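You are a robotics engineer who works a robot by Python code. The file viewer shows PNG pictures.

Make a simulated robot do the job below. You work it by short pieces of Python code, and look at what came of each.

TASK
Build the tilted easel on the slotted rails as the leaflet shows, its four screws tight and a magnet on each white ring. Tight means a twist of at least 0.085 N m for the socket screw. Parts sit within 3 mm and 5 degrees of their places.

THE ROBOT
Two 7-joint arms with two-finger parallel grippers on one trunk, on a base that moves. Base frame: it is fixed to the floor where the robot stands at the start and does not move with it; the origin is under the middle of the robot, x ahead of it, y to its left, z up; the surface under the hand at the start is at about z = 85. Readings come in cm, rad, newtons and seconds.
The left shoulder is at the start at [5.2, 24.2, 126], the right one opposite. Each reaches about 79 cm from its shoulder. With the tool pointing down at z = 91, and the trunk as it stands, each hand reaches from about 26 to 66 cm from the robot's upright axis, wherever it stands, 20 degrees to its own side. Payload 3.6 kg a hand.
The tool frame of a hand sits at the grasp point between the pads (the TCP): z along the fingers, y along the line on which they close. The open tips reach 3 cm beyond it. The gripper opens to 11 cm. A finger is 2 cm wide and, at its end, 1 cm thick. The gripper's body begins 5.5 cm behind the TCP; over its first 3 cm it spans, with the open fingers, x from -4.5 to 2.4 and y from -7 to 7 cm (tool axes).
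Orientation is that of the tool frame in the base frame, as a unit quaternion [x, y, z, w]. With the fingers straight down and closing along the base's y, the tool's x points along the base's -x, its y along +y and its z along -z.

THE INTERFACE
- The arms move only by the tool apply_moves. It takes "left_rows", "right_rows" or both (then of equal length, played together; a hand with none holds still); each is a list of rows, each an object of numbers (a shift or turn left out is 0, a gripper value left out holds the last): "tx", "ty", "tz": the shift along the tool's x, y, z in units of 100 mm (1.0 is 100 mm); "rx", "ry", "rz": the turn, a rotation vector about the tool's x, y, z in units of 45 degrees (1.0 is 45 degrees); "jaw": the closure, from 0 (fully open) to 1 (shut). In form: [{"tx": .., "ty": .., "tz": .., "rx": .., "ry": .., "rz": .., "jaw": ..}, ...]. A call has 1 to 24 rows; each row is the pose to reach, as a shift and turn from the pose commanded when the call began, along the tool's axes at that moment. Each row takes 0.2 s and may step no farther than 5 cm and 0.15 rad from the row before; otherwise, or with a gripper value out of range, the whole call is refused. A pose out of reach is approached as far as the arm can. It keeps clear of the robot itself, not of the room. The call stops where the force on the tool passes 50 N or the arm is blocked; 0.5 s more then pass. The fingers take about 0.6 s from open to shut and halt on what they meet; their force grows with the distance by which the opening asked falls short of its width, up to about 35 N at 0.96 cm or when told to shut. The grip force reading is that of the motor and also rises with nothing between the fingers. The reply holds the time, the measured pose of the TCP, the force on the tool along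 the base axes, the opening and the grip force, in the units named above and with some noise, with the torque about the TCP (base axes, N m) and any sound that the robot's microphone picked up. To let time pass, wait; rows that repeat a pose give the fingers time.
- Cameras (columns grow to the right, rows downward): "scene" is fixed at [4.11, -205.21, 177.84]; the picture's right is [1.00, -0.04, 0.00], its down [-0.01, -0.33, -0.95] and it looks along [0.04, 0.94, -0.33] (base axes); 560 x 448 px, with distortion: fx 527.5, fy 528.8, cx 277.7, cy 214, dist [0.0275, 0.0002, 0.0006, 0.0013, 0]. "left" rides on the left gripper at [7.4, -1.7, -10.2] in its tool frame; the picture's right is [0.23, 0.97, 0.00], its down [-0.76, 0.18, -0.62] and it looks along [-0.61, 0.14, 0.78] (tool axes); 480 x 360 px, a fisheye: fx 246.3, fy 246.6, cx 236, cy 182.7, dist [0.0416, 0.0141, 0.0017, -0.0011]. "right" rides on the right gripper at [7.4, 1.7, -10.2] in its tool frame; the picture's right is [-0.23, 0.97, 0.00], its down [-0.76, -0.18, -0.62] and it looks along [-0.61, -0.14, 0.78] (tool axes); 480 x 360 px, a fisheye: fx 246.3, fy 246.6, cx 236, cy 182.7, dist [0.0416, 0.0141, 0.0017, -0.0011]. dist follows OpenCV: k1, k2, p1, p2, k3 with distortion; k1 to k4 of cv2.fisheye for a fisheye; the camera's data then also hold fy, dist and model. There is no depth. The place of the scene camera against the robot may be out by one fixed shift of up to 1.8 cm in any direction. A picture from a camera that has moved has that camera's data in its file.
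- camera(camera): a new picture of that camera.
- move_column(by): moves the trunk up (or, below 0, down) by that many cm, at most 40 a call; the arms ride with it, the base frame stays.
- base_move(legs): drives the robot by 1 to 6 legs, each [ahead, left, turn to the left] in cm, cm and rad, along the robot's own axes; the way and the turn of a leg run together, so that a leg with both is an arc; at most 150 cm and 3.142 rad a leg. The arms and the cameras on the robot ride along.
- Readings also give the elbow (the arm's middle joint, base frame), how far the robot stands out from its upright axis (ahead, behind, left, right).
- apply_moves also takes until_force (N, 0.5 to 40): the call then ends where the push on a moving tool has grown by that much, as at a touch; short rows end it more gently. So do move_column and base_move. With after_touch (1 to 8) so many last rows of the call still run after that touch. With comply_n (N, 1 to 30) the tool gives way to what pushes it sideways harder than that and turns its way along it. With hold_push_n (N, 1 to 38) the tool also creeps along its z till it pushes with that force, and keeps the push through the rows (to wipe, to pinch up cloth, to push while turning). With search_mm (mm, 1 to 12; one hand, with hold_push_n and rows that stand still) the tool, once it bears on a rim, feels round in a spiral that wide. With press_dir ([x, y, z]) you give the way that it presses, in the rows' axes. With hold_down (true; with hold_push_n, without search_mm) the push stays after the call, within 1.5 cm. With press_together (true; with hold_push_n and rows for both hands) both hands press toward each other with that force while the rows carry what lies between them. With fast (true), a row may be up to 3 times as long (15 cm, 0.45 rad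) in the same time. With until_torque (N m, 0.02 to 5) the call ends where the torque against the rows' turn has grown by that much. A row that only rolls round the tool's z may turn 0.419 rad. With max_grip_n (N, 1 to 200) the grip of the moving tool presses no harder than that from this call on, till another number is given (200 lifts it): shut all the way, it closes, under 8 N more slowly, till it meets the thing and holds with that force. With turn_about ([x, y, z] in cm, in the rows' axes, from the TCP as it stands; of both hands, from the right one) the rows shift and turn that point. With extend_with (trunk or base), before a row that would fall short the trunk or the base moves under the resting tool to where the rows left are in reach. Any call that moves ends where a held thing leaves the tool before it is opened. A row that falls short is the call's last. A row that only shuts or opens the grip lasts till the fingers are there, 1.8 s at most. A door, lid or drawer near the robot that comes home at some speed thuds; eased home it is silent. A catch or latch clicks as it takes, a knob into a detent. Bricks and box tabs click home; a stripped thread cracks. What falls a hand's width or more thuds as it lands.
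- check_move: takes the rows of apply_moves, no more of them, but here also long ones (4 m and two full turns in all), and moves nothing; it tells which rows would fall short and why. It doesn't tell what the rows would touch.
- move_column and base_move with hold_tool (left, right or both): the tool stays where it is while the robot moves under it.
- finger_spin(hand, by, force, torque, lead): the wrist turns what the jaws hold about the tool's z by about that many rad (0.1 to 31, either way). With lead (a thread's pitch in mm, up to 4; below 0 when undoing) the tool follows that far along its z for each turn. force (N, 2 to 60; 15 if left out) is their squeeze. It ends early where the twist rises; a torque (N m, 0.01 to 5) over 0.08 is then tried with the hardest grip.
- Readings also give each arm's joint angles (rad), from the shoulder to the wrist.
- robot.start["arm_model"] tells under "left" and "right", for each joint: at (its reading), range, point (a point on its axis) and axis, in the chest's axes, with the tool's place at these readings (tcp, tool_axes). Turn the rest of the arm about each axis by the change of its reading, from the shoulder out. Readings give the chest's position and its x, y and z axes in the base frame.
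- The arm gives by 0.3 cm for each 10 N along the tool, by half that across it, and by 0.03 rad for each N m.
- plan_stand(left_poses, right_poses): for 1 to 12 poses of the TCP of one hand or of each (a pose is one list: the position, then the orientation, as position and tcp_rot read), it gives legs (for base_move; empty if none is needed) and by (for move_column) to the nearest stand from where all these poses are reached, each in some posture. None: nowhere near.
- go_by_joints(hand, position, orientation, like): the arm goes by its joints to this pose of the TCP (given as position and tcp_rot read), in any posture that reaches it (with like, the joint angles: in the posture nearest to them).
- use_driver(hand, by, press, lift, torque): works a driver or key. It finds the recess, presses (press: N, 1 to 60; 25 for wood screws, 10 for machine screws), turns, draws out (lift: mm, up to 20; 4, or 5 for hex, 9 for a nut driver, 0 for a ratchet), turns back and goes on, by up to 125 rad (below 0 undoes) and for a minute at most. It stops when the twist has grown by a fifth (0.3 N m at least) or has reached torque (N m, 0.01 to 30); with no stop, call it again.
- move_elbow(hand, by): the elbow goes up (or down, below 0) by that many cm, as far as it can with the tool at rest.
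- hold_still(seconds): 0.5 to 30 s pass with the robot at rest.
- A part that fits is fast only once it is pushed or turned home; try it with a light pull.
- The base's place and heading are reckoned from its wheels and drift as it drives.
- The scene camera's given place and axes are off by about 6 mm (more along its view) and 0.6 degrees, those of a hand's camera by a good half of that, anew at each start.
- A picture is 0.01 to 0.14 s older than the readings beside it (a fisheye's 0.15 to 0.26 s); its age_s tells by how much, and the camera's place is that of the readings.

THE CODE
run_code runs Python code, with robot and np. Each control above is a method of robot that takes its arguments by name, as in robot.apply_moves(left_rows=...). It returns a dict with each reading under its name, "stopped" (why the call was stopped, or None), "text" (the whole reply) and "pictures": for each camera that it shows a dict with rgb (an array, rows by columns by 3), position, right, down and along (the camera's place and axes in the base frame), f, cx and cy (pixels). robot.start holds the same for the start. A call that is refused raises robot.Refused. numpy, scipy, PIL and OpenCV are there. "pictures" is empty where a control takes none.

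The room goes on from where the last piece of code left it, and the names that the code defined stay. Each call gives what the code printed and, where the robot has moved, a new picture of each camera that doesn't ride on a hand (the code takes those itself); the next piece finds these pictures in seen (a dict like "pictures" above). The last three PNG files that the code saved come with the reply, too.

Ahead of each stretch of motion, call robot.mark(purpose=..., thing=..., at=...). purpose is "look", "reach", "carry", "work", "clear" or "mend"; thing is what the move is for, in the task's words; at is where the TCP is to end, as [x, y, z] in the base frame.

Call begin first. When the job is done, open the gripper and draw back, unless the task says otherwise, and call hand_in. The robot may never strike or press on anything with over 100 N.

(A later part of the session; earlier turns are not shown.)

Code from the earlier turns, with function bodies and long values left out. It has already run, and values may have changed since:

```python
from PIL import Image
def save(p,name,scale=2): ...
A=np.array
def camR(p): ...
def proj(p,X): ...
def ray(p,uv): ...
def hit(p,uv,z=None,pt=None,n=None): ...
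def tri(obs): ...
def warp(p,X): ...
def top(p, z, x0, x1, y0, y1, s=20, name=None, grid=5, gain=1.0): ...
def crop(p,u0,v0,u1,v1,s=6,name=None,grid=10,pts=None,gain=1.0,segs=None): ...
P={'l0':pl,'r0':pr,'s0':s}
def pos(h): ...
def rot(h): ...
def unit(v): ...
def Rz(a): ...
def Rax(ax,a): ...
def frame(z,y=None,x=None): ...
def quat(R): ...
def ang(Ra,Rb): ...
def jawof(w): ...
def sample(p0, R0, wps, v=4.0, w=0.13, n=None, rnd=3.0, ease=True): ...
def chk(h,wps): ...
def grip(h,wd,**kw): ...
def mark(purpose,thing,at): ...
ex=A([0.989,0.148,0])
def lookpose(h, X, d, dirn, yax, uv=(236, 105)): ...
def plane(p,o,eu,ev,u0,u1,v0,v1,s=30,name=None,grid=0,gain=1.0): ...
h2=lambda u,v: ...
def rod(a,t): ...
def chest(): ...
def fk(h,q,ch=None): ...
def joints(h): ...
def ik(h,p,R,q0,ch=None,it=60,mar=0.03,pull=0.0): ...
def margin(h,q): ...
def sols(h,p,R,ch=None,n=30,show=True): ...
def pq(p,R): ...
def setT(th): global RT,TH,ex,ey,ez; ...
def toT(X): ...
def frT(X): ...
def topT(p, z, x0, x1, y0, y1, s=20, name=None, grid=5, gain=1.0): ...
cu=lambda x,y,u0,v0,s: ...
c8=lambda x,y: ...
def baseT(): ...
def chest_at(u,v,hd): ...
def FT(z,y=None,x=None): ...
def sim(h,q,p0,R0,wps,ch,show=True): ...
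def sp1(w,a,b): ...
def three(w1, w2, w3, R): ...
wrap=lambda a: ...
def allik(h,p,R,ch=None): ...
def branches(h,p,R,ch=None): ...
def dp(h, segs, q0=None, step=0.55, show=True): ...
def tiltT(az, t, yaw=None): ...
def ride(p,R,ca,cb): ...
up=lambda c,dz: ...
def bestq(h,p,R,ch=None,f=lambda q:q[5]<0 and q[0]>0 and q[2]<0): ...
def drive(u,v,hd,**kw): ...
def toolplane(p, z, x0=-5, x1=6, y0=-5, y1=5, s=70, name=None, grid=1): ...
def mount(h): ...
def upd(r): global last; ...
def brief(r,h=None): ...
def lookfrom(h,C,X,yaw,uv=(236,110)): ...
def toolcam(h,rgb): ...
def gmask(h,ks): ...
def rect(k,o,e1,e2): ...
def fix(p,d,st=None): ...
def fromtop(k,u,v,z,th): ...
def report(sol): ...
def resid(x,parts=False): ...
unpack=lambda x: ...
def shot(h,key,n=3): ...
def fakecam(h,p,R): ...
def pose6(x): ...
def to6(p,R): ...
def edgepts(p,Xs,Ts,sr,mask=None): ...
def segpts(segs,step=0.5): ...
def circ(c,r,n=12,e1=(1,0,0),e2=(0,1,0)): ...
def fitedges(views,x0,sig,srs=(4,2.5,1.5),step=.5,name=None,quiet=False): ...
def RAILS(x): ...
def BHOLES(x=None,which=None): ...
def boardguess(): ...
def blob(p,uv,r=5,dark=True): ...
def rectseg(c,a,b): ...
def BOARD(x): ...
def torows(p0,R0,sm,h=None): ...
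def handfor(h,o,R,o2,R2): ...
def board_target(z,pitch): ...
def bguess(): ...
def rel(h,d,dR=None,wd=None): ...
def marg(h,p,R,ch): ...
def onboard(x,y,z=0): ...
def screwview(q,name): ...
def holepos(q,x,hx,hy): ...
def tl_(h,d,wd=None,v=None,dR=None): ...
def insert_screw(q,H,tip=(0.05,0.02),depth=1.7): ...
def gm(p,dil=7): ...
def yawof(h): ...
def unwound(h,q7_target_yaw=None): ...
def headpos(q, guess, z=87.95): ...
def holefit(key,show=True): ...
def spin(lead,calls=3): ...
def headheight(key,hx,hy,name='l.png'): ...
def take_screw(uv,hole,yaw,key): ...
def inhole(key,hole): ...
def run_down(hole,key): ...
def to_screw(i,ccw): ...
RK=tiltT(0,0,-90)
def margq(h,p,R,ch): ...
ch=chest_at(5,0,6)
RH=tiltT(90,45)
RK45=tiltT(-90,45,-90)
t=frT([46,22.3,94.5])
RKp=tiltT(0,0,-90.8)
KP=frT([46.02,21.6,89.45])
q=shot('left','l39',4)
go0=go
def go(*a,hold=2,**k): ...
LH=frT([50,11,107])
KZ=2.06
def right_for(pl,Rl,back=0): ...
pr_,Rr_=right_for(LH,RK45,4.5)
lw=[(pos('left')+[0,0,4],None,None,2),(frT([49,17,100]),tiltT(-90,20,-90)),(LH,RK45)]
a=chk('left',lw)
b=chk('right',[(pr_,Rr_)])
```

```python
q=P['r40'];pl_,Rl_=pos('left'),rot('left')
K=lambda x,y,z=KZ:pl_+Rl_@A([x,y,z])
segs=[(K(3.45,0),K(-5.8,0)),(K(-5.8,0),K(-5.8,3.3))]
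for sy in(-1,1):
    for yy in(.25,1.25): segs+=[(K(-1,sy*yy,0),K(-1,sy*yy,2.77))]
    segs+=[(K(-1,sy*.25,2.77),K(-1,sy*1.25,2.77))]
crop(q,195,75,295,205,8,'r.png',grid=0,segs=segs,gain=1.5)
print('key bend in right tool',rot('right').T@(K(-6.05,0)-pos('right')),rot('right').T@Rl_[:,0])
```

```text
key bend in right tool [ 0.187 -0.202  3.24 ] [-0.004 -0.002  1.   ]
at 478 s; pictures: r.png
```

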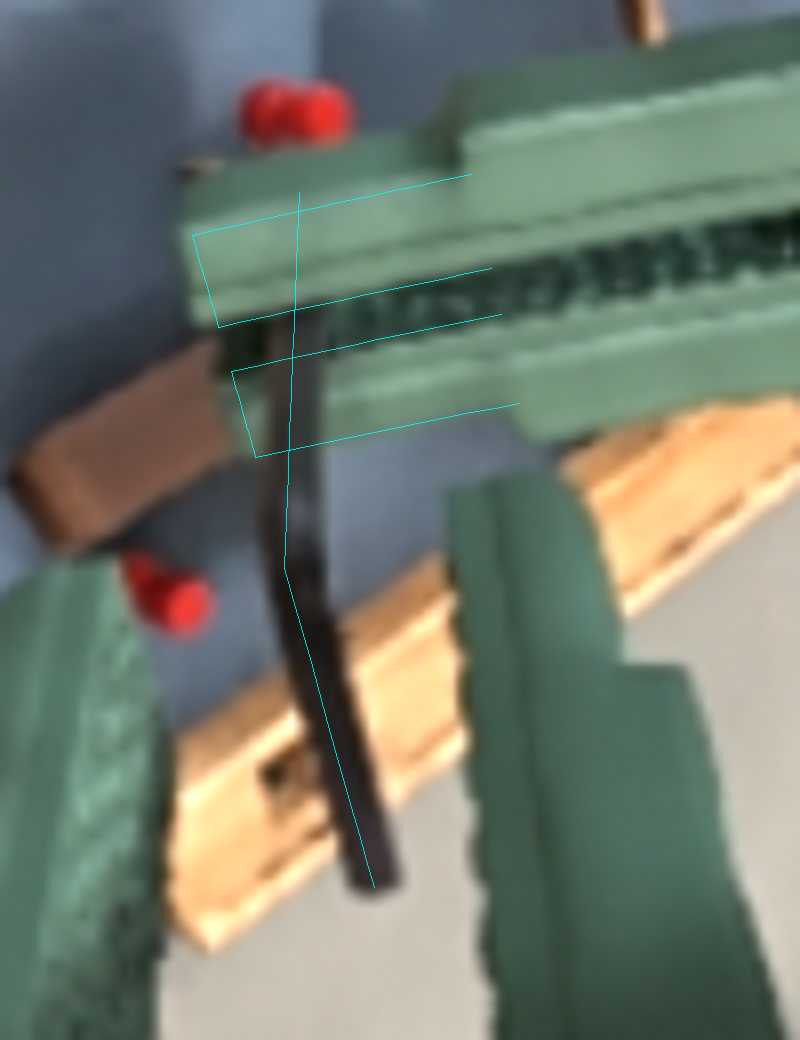

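```python
t=tl_('right',[.22,-.15,4.55]);mark('reach','hex key',t[0])
go(right=[tl_('right',[.22,-.15,2]),t],v=1.5)
q=shot('right','r41',4);print(rot('right').T@(K(-6.05,0)-pos('right')))
grip('right',0,max_grip_n=200)
HO=dict(l=(pos('left'),rot('left')),r=(pos('right'),rot('right')))
lp=(frT([47,24,109]),tiltT(-90,40,-90));mark('clear','hex key',lp[0])
go(left=[tl_('left',[0,0,0],2.4),tl_('left',[0,0,-4],2.4),lp],v=2.5,ease=False)
q=shot('right','r42',4);crop(q,195,75,295,205,8,'r.png',grid=0,gain=1.5);save(shot('left','l42',4),'l.png')
```

```text
t=479.2 stop=None
 r T[ 49.84   6.16 108.71] z=[-0.002  0.707 -0.707] y=[0.001 0.707 0.707] F=[1.  0.2 0.1] M=[ 0.01 -0.    0.02] w=2.39 g=0.0 q=[ 1.21  0.52 -1.18  1.84  1.79 -1.25  1.62] 
  err right [ 0.21  0.12 -0.02] 0.2 deg
[ 0.176 -0.122 -1.405]
t=479.8 stop=None
 r T[ 49.94   6.   108.72] z=[ 0.     0.709 -0.706] y=[0.002 0.706 0.709] F=[-0.5 -0.  -0.2] M=[0.04 0.02 0.01] w=0.46 g=35.4 q=[ 1.21  0.52 -1.18  1.84  1.8  -1.25  1.62] 
t=481.7 stop=None
 l T[ 47.1   24.12 109.06] z=[-0.003 -0.642 -0.767] y=[ 1.    -0.004 -0.   ] F=[0.1 0.3 0.5] M=[ 0.    0.02 -0.01] w=2.39 g=0.1 q=[ 0.95  0.89 -0.73  1.83  2.33 -1.79 -0.35] 
  err left [0.1  0.12 0.06] 0.2 deg
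at 482 s; pictures: scene, r.png, l.png
```

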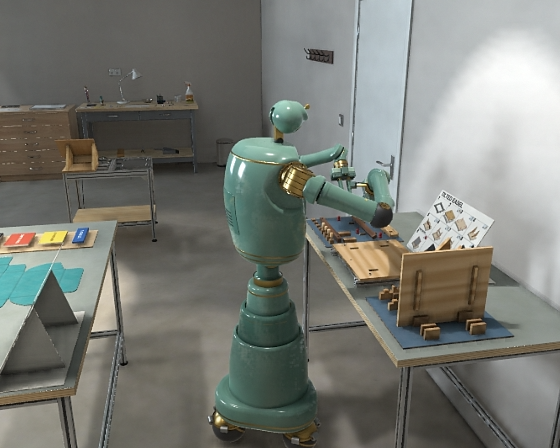

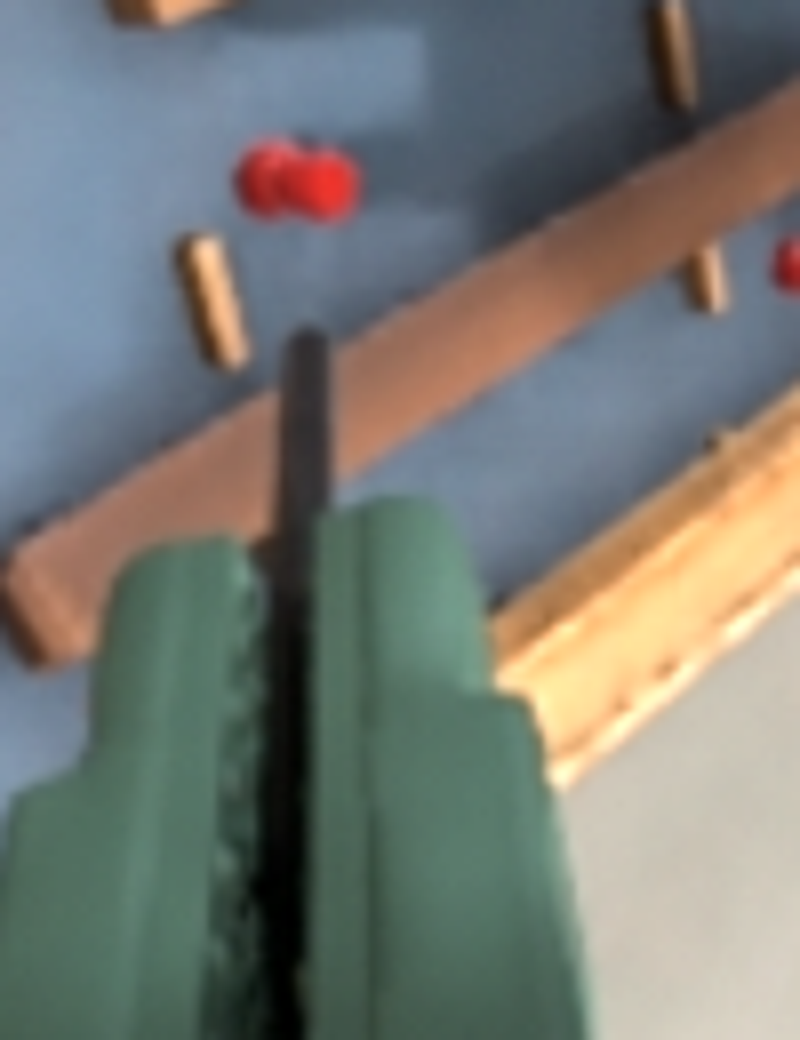

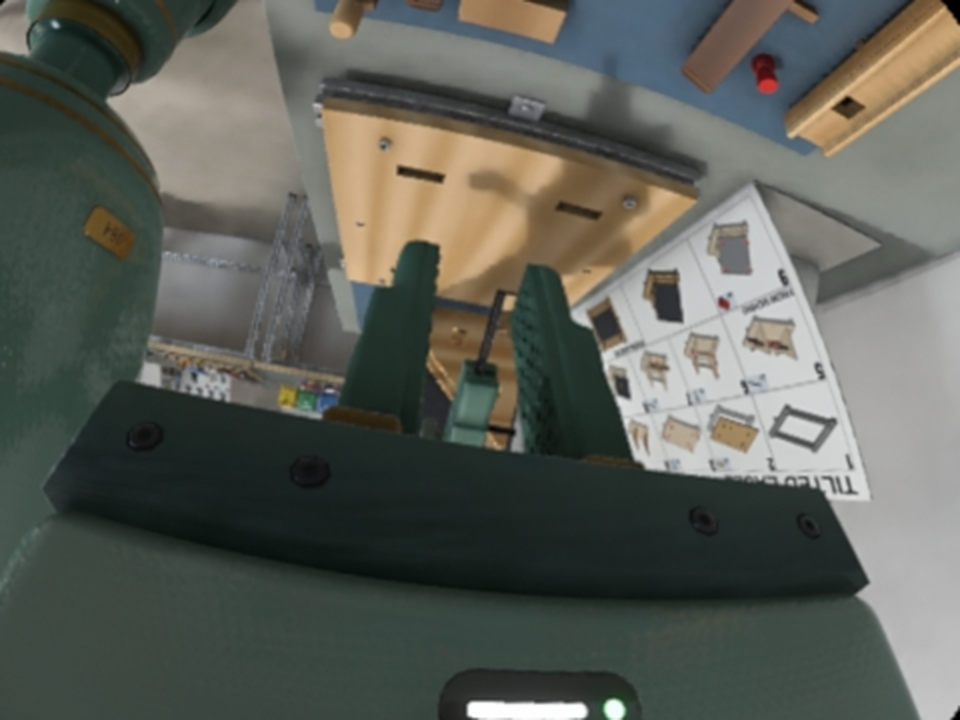

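```python
pr_,Rr_=pos('right'),rot('right')
a=plane(P['l42'],pr_,-Rr_[:,0],-Rr_[:,2],-3,4,-10,3,70,grid=1,gain=1.6)
b=plane(P['r42'],pr_,Rr_[:,1],-Rr_[:,2],-3,4,-10,3,70,grid=1,gain=1.6)
W=Image.new('RGB',(980,910));W.paste(a,(0,0));W.paste(b,(490,0));W.save('s.png')
```

```text
at 482 s; pictures: s.png
```

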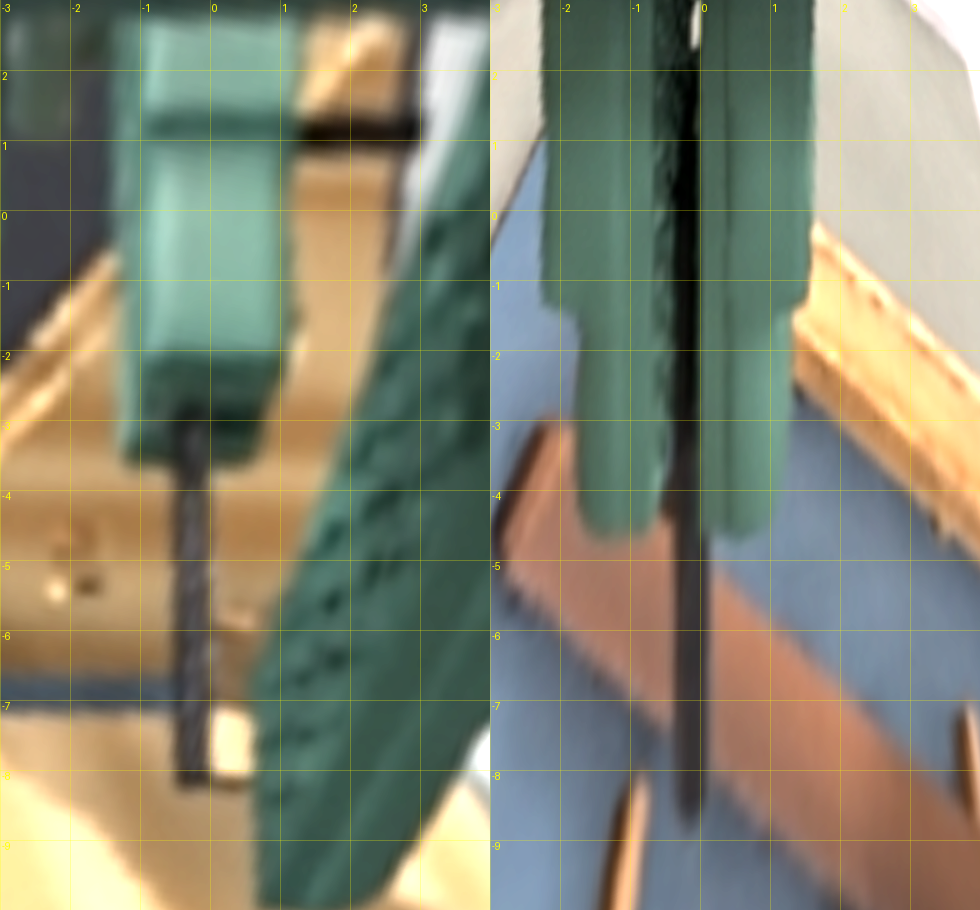

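```python
KT=A([.05,-.08,8.15]);BP=A([50.72,-11.8,89.2,0,0,-.3])
def BOARD2(x):
    s=[([-15,-17,0],[-15,17,0]),([15,-17,0],[15,17,0])]
    for a in(1,-1):
        for b in(1,-1): s+=rectseg([a*7,b*11.5,0],2,.76)
    return s
def keylook(key,hole,sig=.5):
    global BP
    q=shot('right',key,4)
    x=fitedges([(q,BOARD2,gm(q))],BP,[sig,sig,.15,.2,.2,.4],srs=(7,4,2,1.5),name='s.png');BP=np.r_[x[:2],BP[2:]]
    o,R=pose6(x);c=o+R@A([*hole,.6]);d=q['tR'].T@(c-q['tp']);print('head in tool',d,'off tip',d-KT)
    toolplane(q,d[2],-1.5,1.5,-1.5,1.5,200,'l.png',grid=.5);return q,d-KT
Rk=tiltT(0,0,70);t=onboard(10,15.5,.6+1.3)-Rk@KT
c=chk('right',[(t+[0,0,2],Rk),(t,Rk)])
mark('carry','hex key',t);go(right=[(t+[0,0,2],Rk),(t,Rk)])
q,e=keylook('r43',(10,15.5))
```

```text
right 6 rows: every row is in reach
t=484.7 stop=None
 r T[60.6   3.82 99.38] z=[-0. -0. -1.] y=[-0.941  0.34   0.   ] F=[ 0.4 -0.1  0.6] M=[0.02 0.01 0.02] w=0.46 g=35.3 q=[ 1.39  0.04 -1.38  0.96  1.86 -1.9   0.38] 
  err right [-0.15  0.1   0.13] 0.1 deg
fit [ 50.77 -11.63  89.22   0.05  -0.02  -0.72] sd [0.05 0.04 0.08 0.19 0.18 0.18] n 51 med 0.16
head in tool [-0.058 -0.368  9.534] off tip [-0.108 -0.288  1.384]
at 485 s; pictures: scene, s.png, l.png
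```

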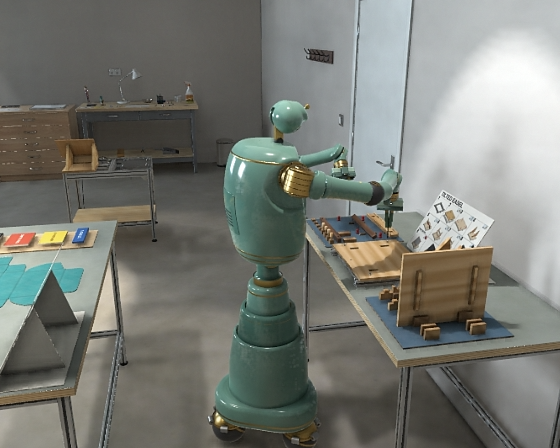

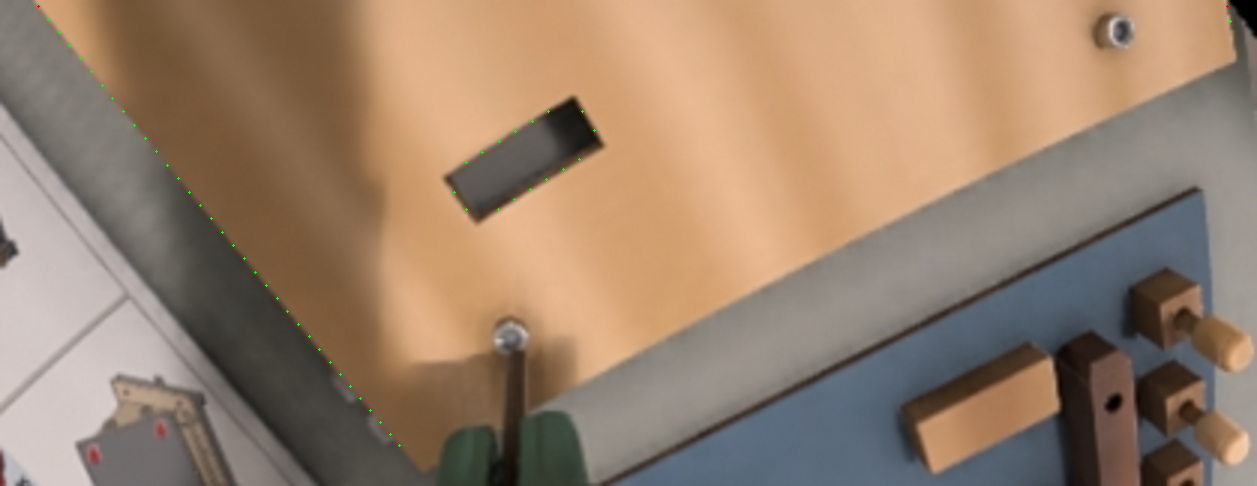

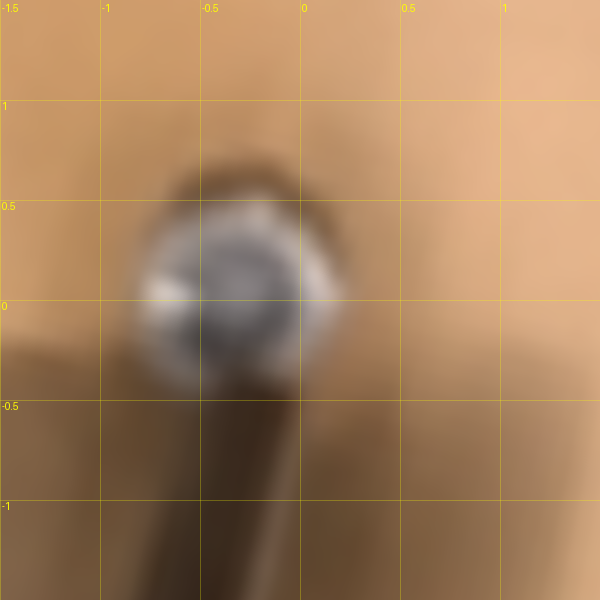

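```python
mark('work','screw',pos('right')-[0,0,1.7])
go(right=[tl_('right',[-.06,-.25,.8])],v=.5)
r=upd(robot.use_driver(hand='right',by=20,press=10,lift=5,torque=0.2));brief(r,'right')
q=shot('right','r44',4);crop(q,195,75,295,205,6,'r.png',grid=0,gain=1.2)
```

```text
t=485.6 stop=None
 r T[60.79  3.87 98.5 ] z=[-0.    -0.001 -1.   ] y=[-0.94   0.342  0.   ] F=[-0.5  0.1  0.8] M=[ 0.03  0.04 -0.04] w=0.46 g=34.1 q=[ 1.38  0.03 -1.38  0.92  1.84 -1.87  0.35] 
  err right [-0.06  0.08 -0.07] 0.1 deg
t=533.5 stop=the twist has grown
 r T[60.9   3.78 97.62] z=[-0.005 -0.004 -1.   ] y=[-0.294  0.956 -0.002] F=[-0.4 -2.   0.1] M=[-0.08  0.03  0.03] w=0.46 g=35.3 q=[ 1.29  0.   -1.22  0.9   1.72 -1.97  1.27] turned: 0.733 | stopped: the twist has grown
at 534 s; pictures: scene, r.png
```

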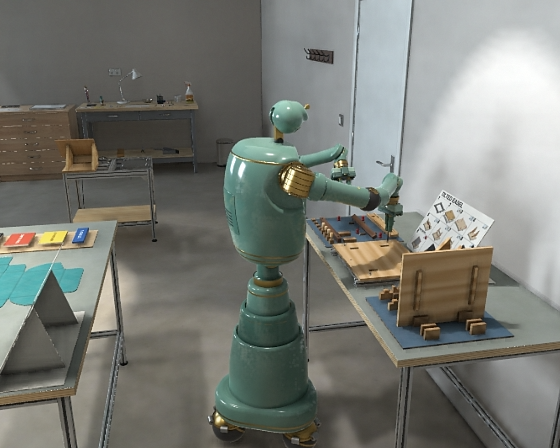

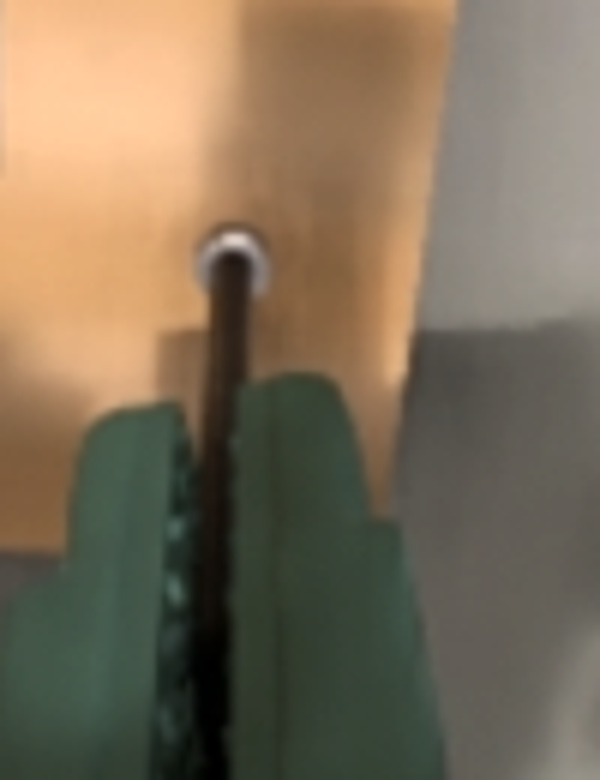

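```python
print([l for l in last['text'].split('\n') if not l.startswith(('left','chest'))])
y0=yawof('right')
rows=[dict(rz=a/45) for a in np.arange(2,31,2.)]
r=upd(robot.apply_moves(right_rows=rows,until_torque=0.15));brief(r,'right');print('turned',y0-yawof('right'))
```

```text
['time_s: 533.5', 'right_position: [59.4, 14.08, 97.51]', 'right_tcp_rot: [-0.231, 0.973, -0.001, -0.002]', 'right_wrist_force: [-0.1, -2.0, 0.1]', 'right_torque: [-0.08, 0.02, 0.03]', 'right_grip_width: 0.46', 'right_grasp_force: 35.3', 'right_joint angles: [1.288, 0.0, -1.215, 0.899, 1.716, -1.967, 1.272]', 'right_elbow: [43.74, -10.24, 117.09]', 'trunk travel left (down, up): [-38.7, 37.6]', 'robot x, y, heading: [4.98, 0.67, 0.271]', 'stands out: [61.2, 29.6, 55.1, 30.3]', 'turned: 0.733', 'stopped: the twist has grown']
t=534.5 stop=stopped in row 3 (right hand): the torque grew by the amount asked; the commanded pose is now the measured one
 r T[60.97  3.82 97.6 ] z=[-0.007 -0.009 -1.   ] y=[-0.255  0.967 -0.007] F=[-0.9 -1.1  0.4] M=[-0.    0.04  0.02] w=0.46 g=35.2 q=[ 1.29 -0.01 -1.22  0.88  1.72 -1.97  1.31] stopped in row 3 (right hand): the torque grew by the amount asked; the commanded pose is now the measured one
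turned 2.3310035655313577
at 535 s; pictures: scene
```

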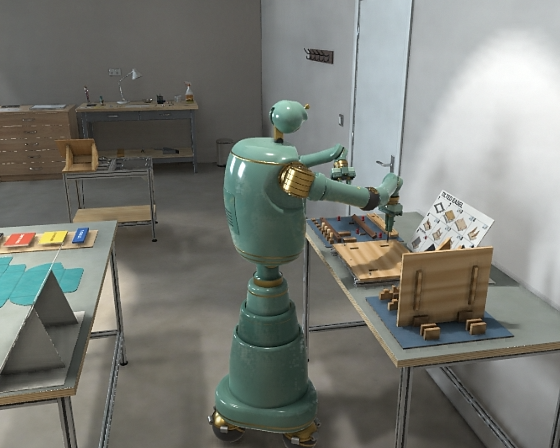

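```python
def key_to(hole,yaw,key,h=.7):
    Rk=tiltT(0,0,yaw);t=onboard(*hole,h+1.3)-Rk@KT;mark('carry','hex key',t)
    p0=pos('right');m=(p0+t)/2;m[2]=101
    go(right=[tl_('right',[0,0,-1.2],v=.8),(m,None if False else tiltT(0,0,(yaw+yawof('right'))/2)),(t,Rk)])
    return keylook(key,hole,.3)
q,e=key_to((-10,15.5),80,'r45',.8)
```

```text
t=537.5 stop=None
 r T[40.74  4.04 99.53] z=[ 0.001 -0.001 -1.   ] y=[-0.984  0.176 -0.002] F=[ 0.2  0.1 -0.3] M=[ 0.02 -0.01 -0.01] w=0.46 g=34.4 q=[ 1.18  0.22 -1.36  1.88  1.95 -2.24  1.07] 
  err right [-0.04  0.05  0.08] 0.2 deg
fit [ 50.6  -11.54  89.39   0.12  -0.16  -0.79] sd [0.03 0.02 0.06 0.19 0.18 0.14] n 74 med 0.15
head in tool [-0.08  -0.048  9.536] off tip [-0.13   0.032  1.386]
at 538 s; pictures: scene, s.png, l.png
```

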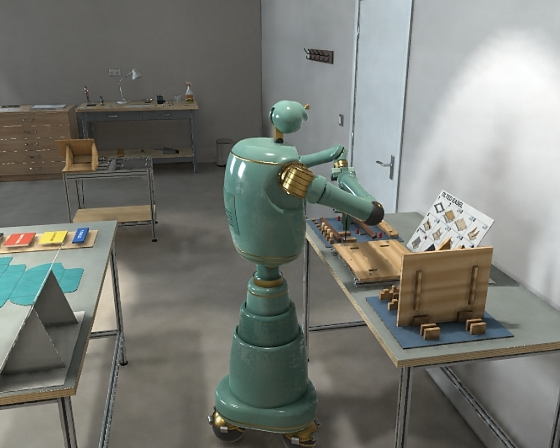

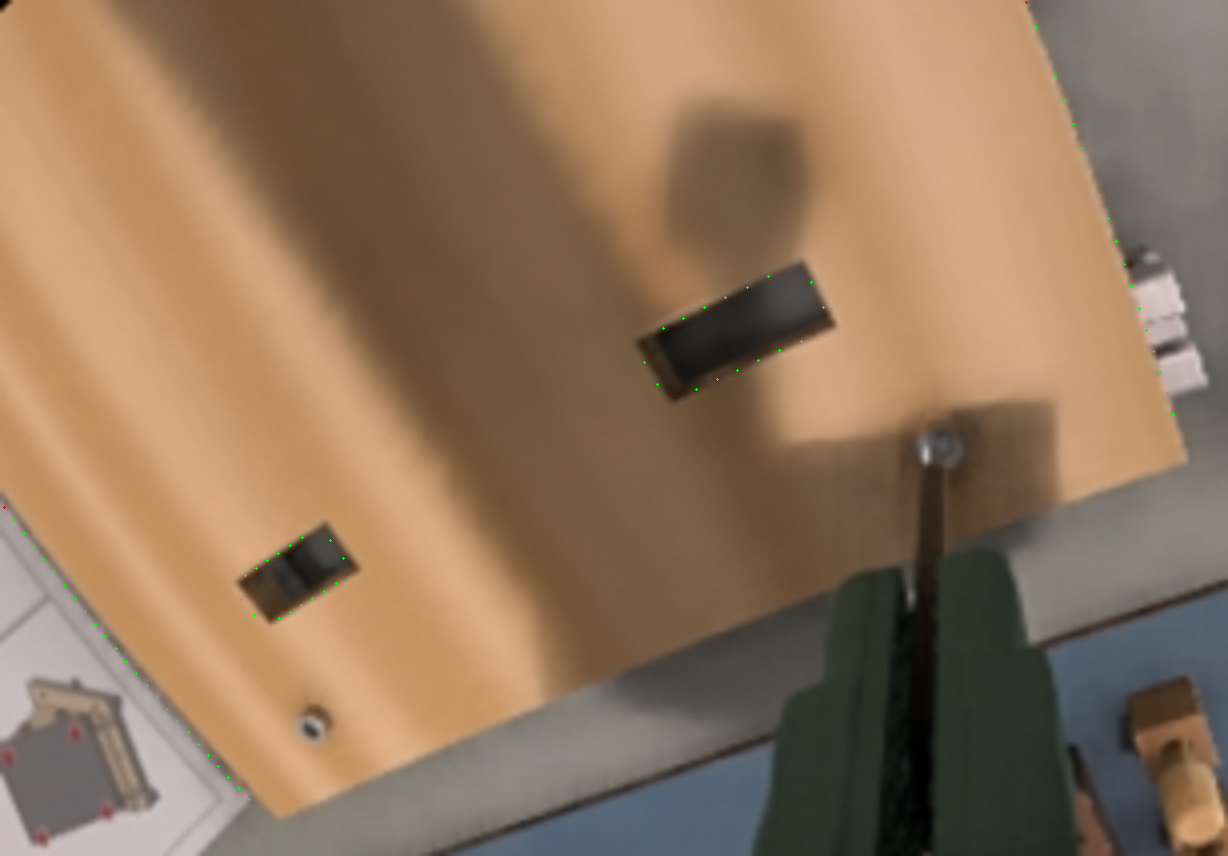

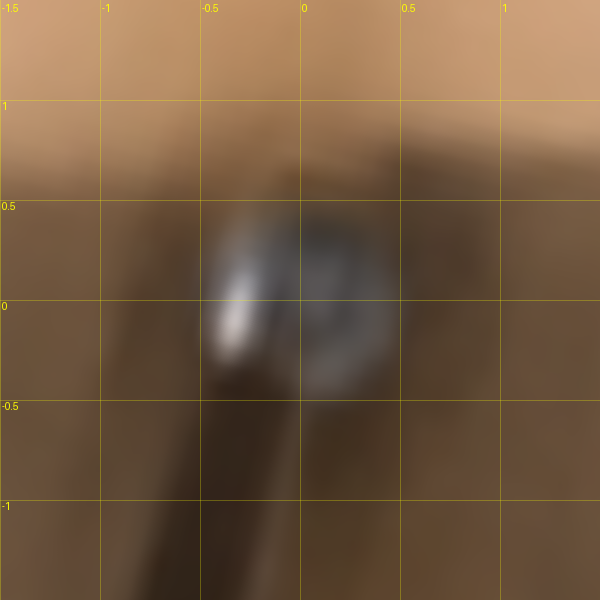

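```python
def tighten(dx,dy,dz,key):
    mark('work','screw',pos('right')-[0,0,1.7])
    go(right=[tl_('right',[dx,dy,dz])],v=.5,hold=0,quiet=True)
    r=upd(robot.use_driver(hand='right',by=25,press=10,lift=5,torque=0.2));brief(r,'right')
    q=shot('right',key,4);crop(q,195,75,295,205,6,'r.png',grid=0,gain=1.2);return r
tighten(-.04,.1,.75,'r46')
```

```text
t=590.8 stop=the twist has grown
 r T[40.68  3.87 97.6 ] z=[ 0.007  0.023 -1.   ] y=[-0.974  0.228 -0.001] F=[-0.3  0.7  1. ] M=[ 0.    0.   -0.01] w=0.46 g=34.9 q=[ 1.43  0.25 -1.69  1.87  1.84 -1.74  0.95] turned: 3.124 | stopped: the twist has grown
at 591 s; pictures: scene, r.png
```

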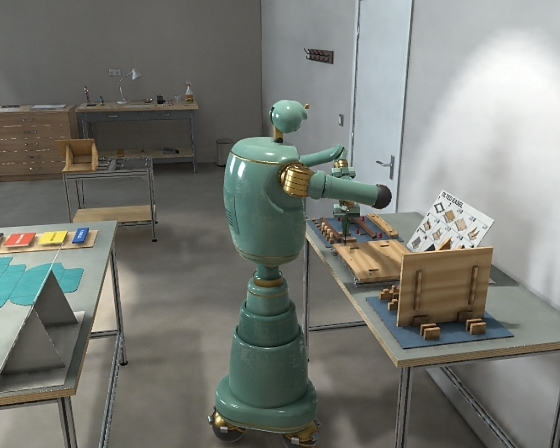

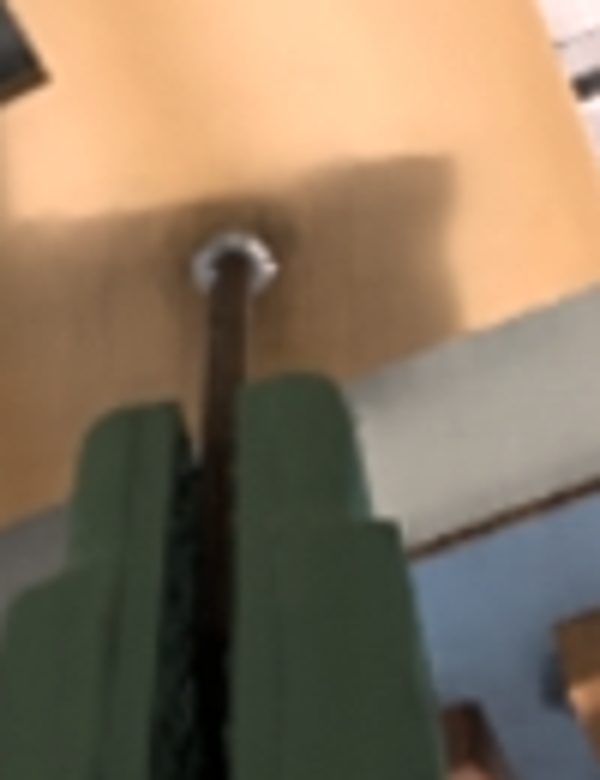

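```python
def confirm():
    y0=yawof('right')
    r=upd(robot.apply_moves(right_rows=[dict(rz=a/45) for a in np.arange(2,41,2.)],until_torque=0.15));brief(r,'right');print('turned',(y0-yawof('right')+180)%360-180);return r
r=confirm()
if r['stopped']: q,e=key_to((-10,-15.5),60,'r47',.7)
```

```text
t=591.9 stop=stopped in row 3 (right hand): the torque grew by the amount asked; the commanded pose is now the measured one
 r T[40.85  3.81 97.63] z=[ 0.003  0.016 -1.   ] y=[-0.962  0.271  0.002] F=[-1.2  0.5  0.9] M=[-0.06  0.09  0.01] w=0.47 g=34.4 q=[ 1.44  0.24 -1.7   1.86  1.85 -1.74  0.99] stopped in row 3 (right hand): the torque grew by the amount asked; the commanded pose is now the measured one
turned 2.5852823074422986
t=594.6 stop=None
 r T[ 40.36 -26.95  99.18] z=[ 0.005  0.007 -1.   ] y=[-0.869  0.495 -0.001] F=[-0.2  0.5  0.4] M=[-0.01 -0.01  0.01] w=0.46 g=35.0 q=[ 1.43  1.31 -1.68  2.32  1.8  -1.64  0.58] 
  err right [-0.11 -0.04 -0.17] 0.6 deg
fit [ 50.75 -11.7   89.31  -0.05  -0.07  -0.62] sd [0.02 0.04 0.07 0.19 0.19 0.13] n 69 med 0.11
head in tool [ 0.091 -0.246  9.269] off tip [ 0.041 -0.166  1.119]
at 595 s; pictures: scene, s.png, l.png
```

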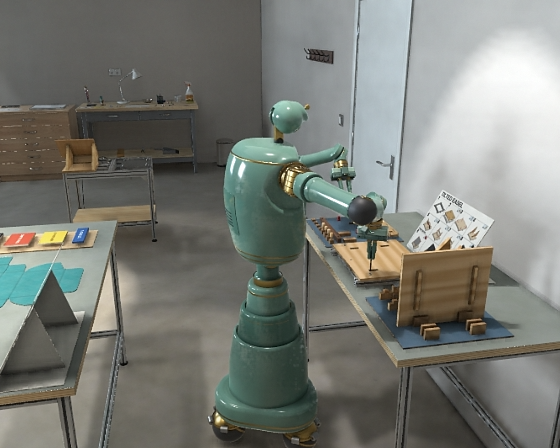

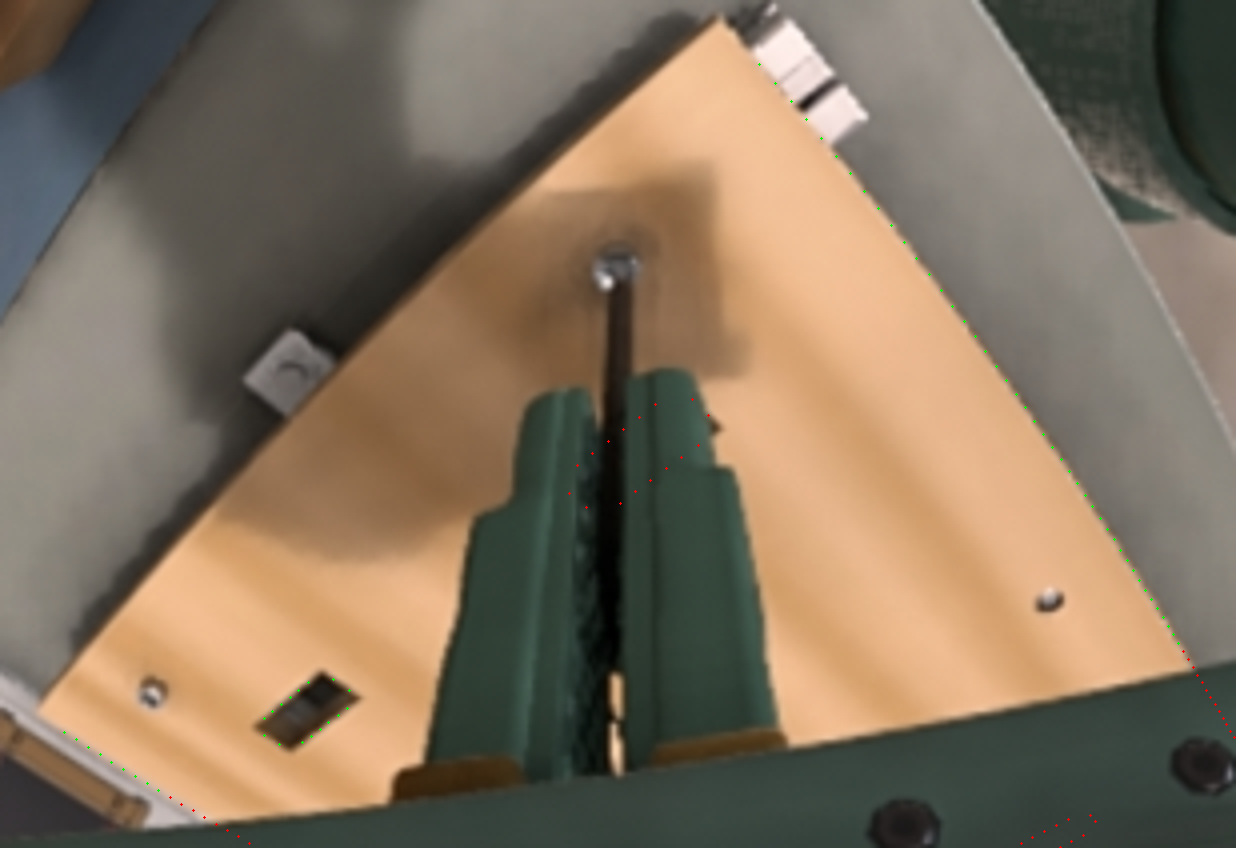

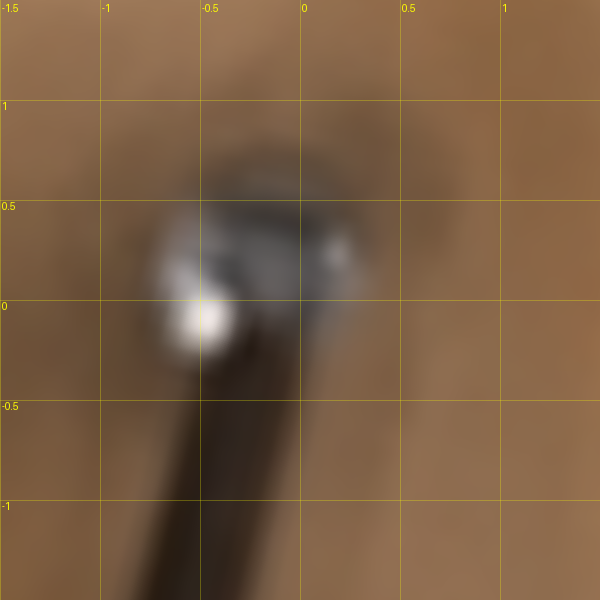

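```python
r=tighten(.04,-.12,.5,'r48')
if r['stopped']=='the twist has grown':
    r=confirm()
    if r['stopped']: q,e=key_to((10,-15.5),45,'r49',.6)
```

```text
t=659.3 stop=the twist has grown
 r T[ 40.35 -27.23  97.65] z=[-0.015  0.006 -1.   ] y=[-0.031 -1.    -0.006] F=[-0.4  0.1  1.4] M=[-0.01  0.04 -0.01] w=0.46 g=35.0 q=[ 1.04  1.29 -1.29  2.29  1.8  -1.74 -1.48] turned: 3.595 | stopped: the twist has grown
t=660.7 stop=stopped in row 6 (right hand): the torque grew by the amount asked; the commanded pose is now the measured one
 r T[ 40.39 -27.25  97.63] z=[-0.02   0.013 -1.   ] y=[-0.154 -0.988 -0.01 ] F=[-0.6  0.7  1.2] M=[-0.01  0.05  0.04] w=0.47 g=34.9 q=[ 1.04  1.29 -1.29  2.29  1.8  -1.74 -1.36] stopped in row 6 (right hand): the torque grew by the amount asked; the commanded pose is now the measured one
turned 7.101049118524031
t=665.1 stop=None
 r T[ 60.58 -27.01  99.16] z=[ 0.001 -0.    -1.   ] y=[-0.71   0.705 -0.001] F=[ 0.4  0.4 -1.3] M=[-0.02 -0.04  0.  ] w=0.46 g=35.2 q=[ 1.35  0.86 -1.38  1.44  1.95 -1.82  0.46] 
  err right [-0.07  0.15 -0.09] 0.2 deg
fit [ 50.71 -11.64  89.2    0.02   0.01  -0.64] sd [0.04 0.04 0.07 0.16 0.19 0.17] n 46 med 0.10
head in tool [ 0.205 -0.133  9.366] off tip [ 0.155 -0.053  1.216]
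at 665 s; pictures: scene, r.png, s.png, l.png
```

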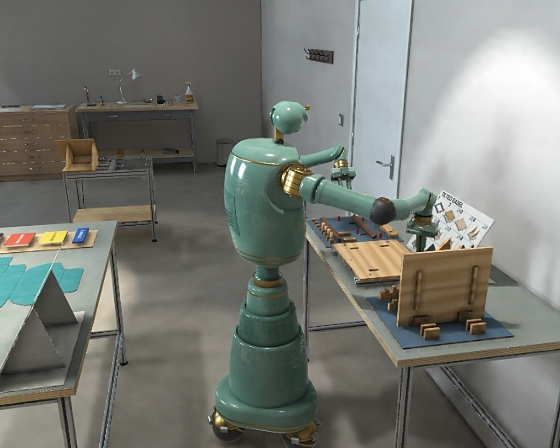

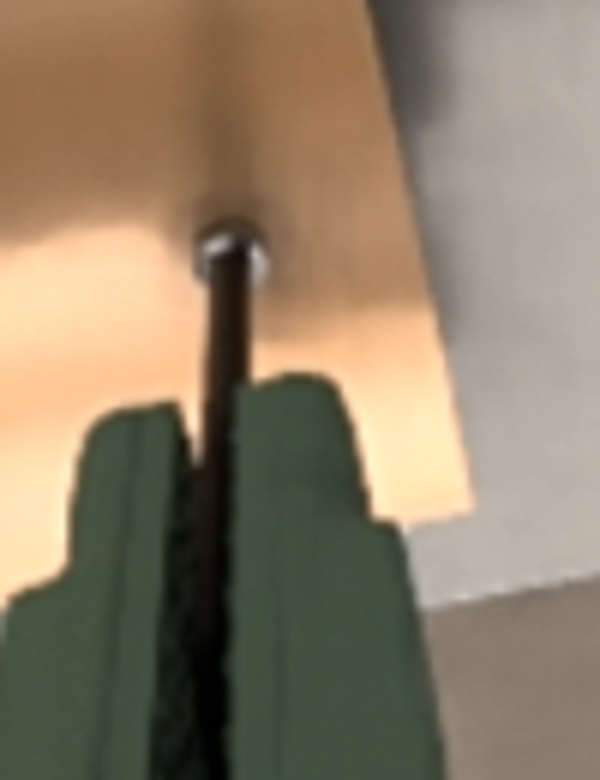

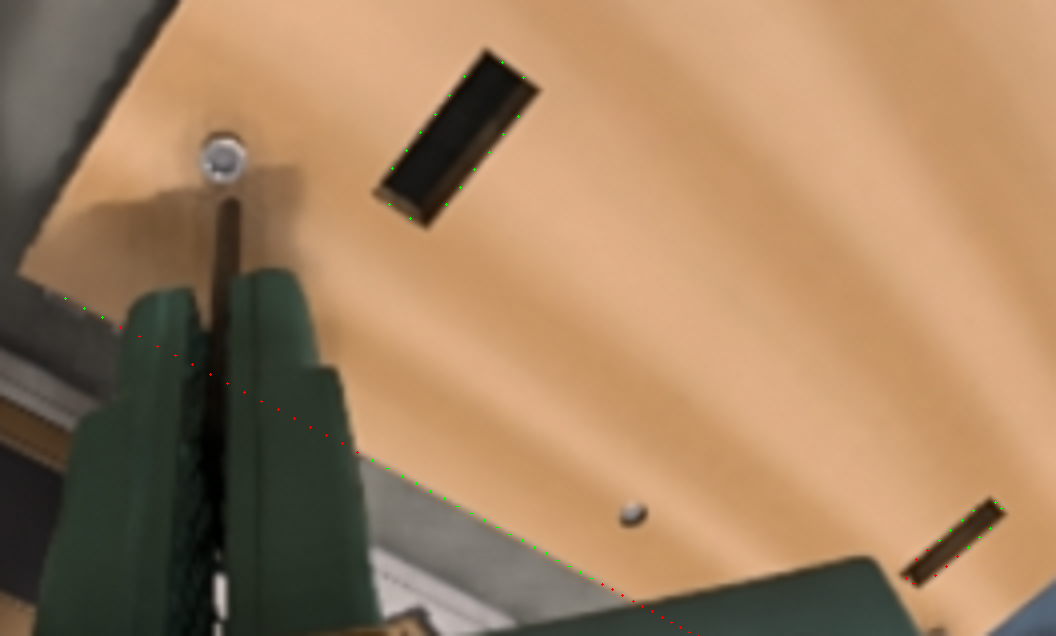

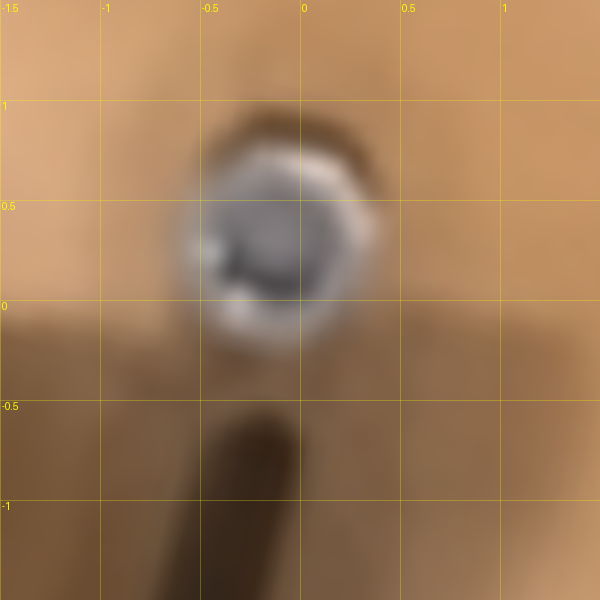

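```python
ims=[]
for k in['r42','r43','r45','r46','r48','r49']:
    q=P[k];ims.append(toolplane(q,8.15,-3,1,-1,1,110,grid=.5))
W=Image.new('RGB',(1320,440))
for i,a in enumerate(ims): W.paste(a,(220*i,0))
W.save('r.png')
q=shot('left','l49',8);print(proj(q,pos('right')+rot('right')@KT))
pr_,Rr_=pos('right'),rot('right');plane(q,pr_,ex,ez,-5,5,-11,3,60,'l.png',grid=1,gain=1.3)
```

```text
[263.316 159.761]
at 665 s; pictures: r.png, l.png
```

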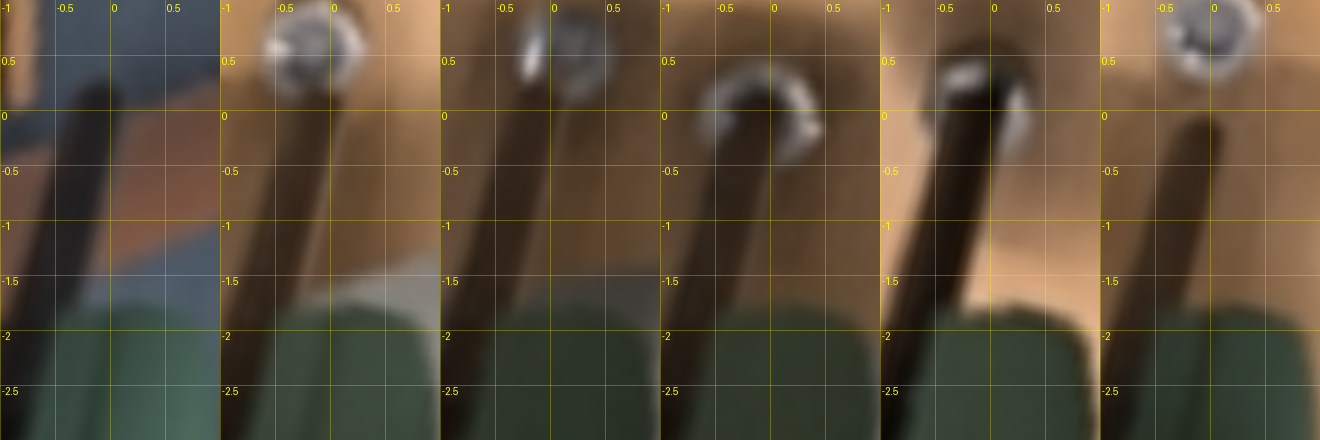

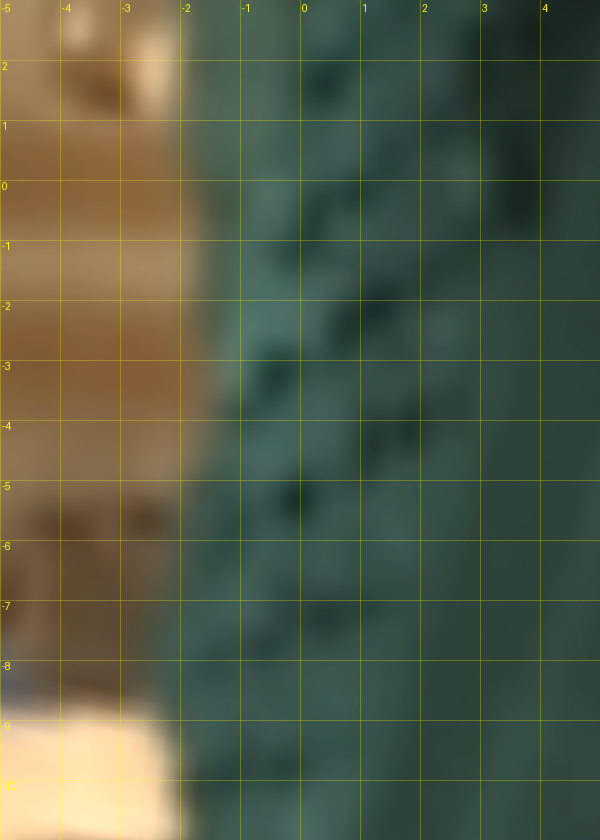

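```python
KT=A([-.27,-.09,8.15])
r=tighten(.54,-.04,.6,'r50')
if r['stopped']=='the twist has grown': r=confirm()
```

```text
t=728.8 stop=the bit has found no recess
 r T[ 60.82 -27.11  98.27] z=[ 0.001 -0.052 -0.999] y=[-1.     0.005 -0.002] F=[ 0.6 -1.   1.5] M=[-0.   -0.01  0.  ] w=0.46 g=35.3 q=[ 1.24  0.81 -1.22  1.42  1.88 -1.95 -0.26] turned: 0.0 | stopped: the bit has found no recess
at 729 s; pictures: scene, r.png
```

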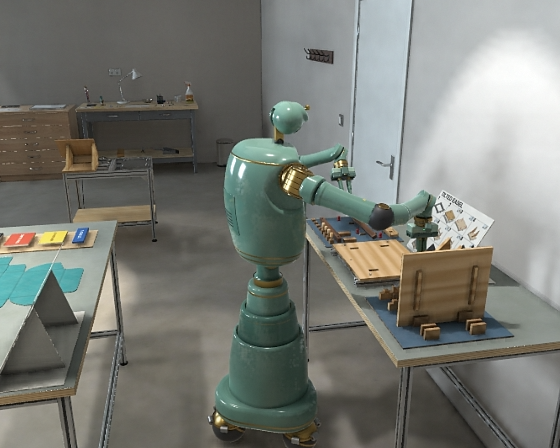

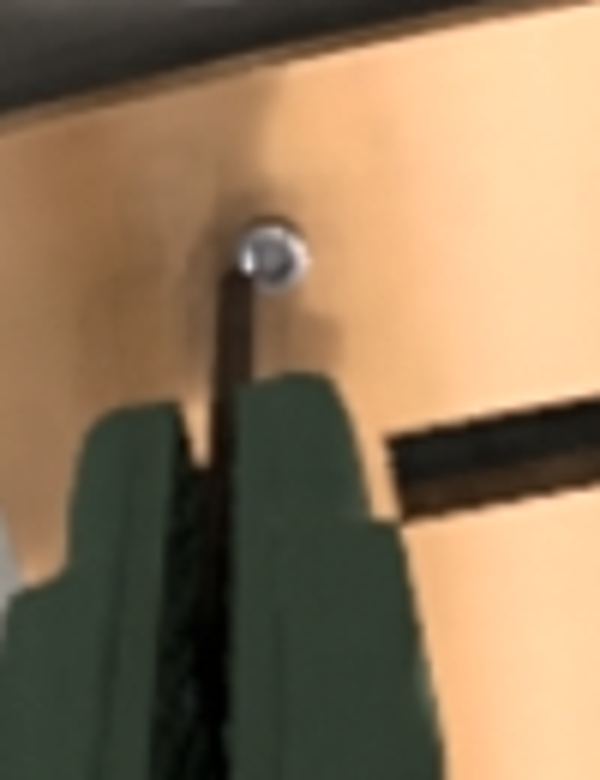

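```python
q,e=keylook('r51',(10,-15.5),.3)
toolplane(q,8.15,-3,1.5,-1.5,1.5,180,'r.png',grid=.5)
q=shot('left','l51',8);uv=proj(q,pos('right')+rot('right')@KT);print(uv)
crop(q,200,120,320,220,8,'s.png',grid=0,pts=[pos('right')+rot('right')@KT])
```

```text
fit [ 50.49 -11.84  89.27  -0.01   0.     0.02] sd [0.04 0.03 0.05 0.17 0.16 0.16] n 71 med 0.09
head in tool [-0.213  0.34   8.397] off tip [0.057 0.43  0.247]
[264.776 157.025]
at 729 s; pictures: l.png, r.png, s.png
```

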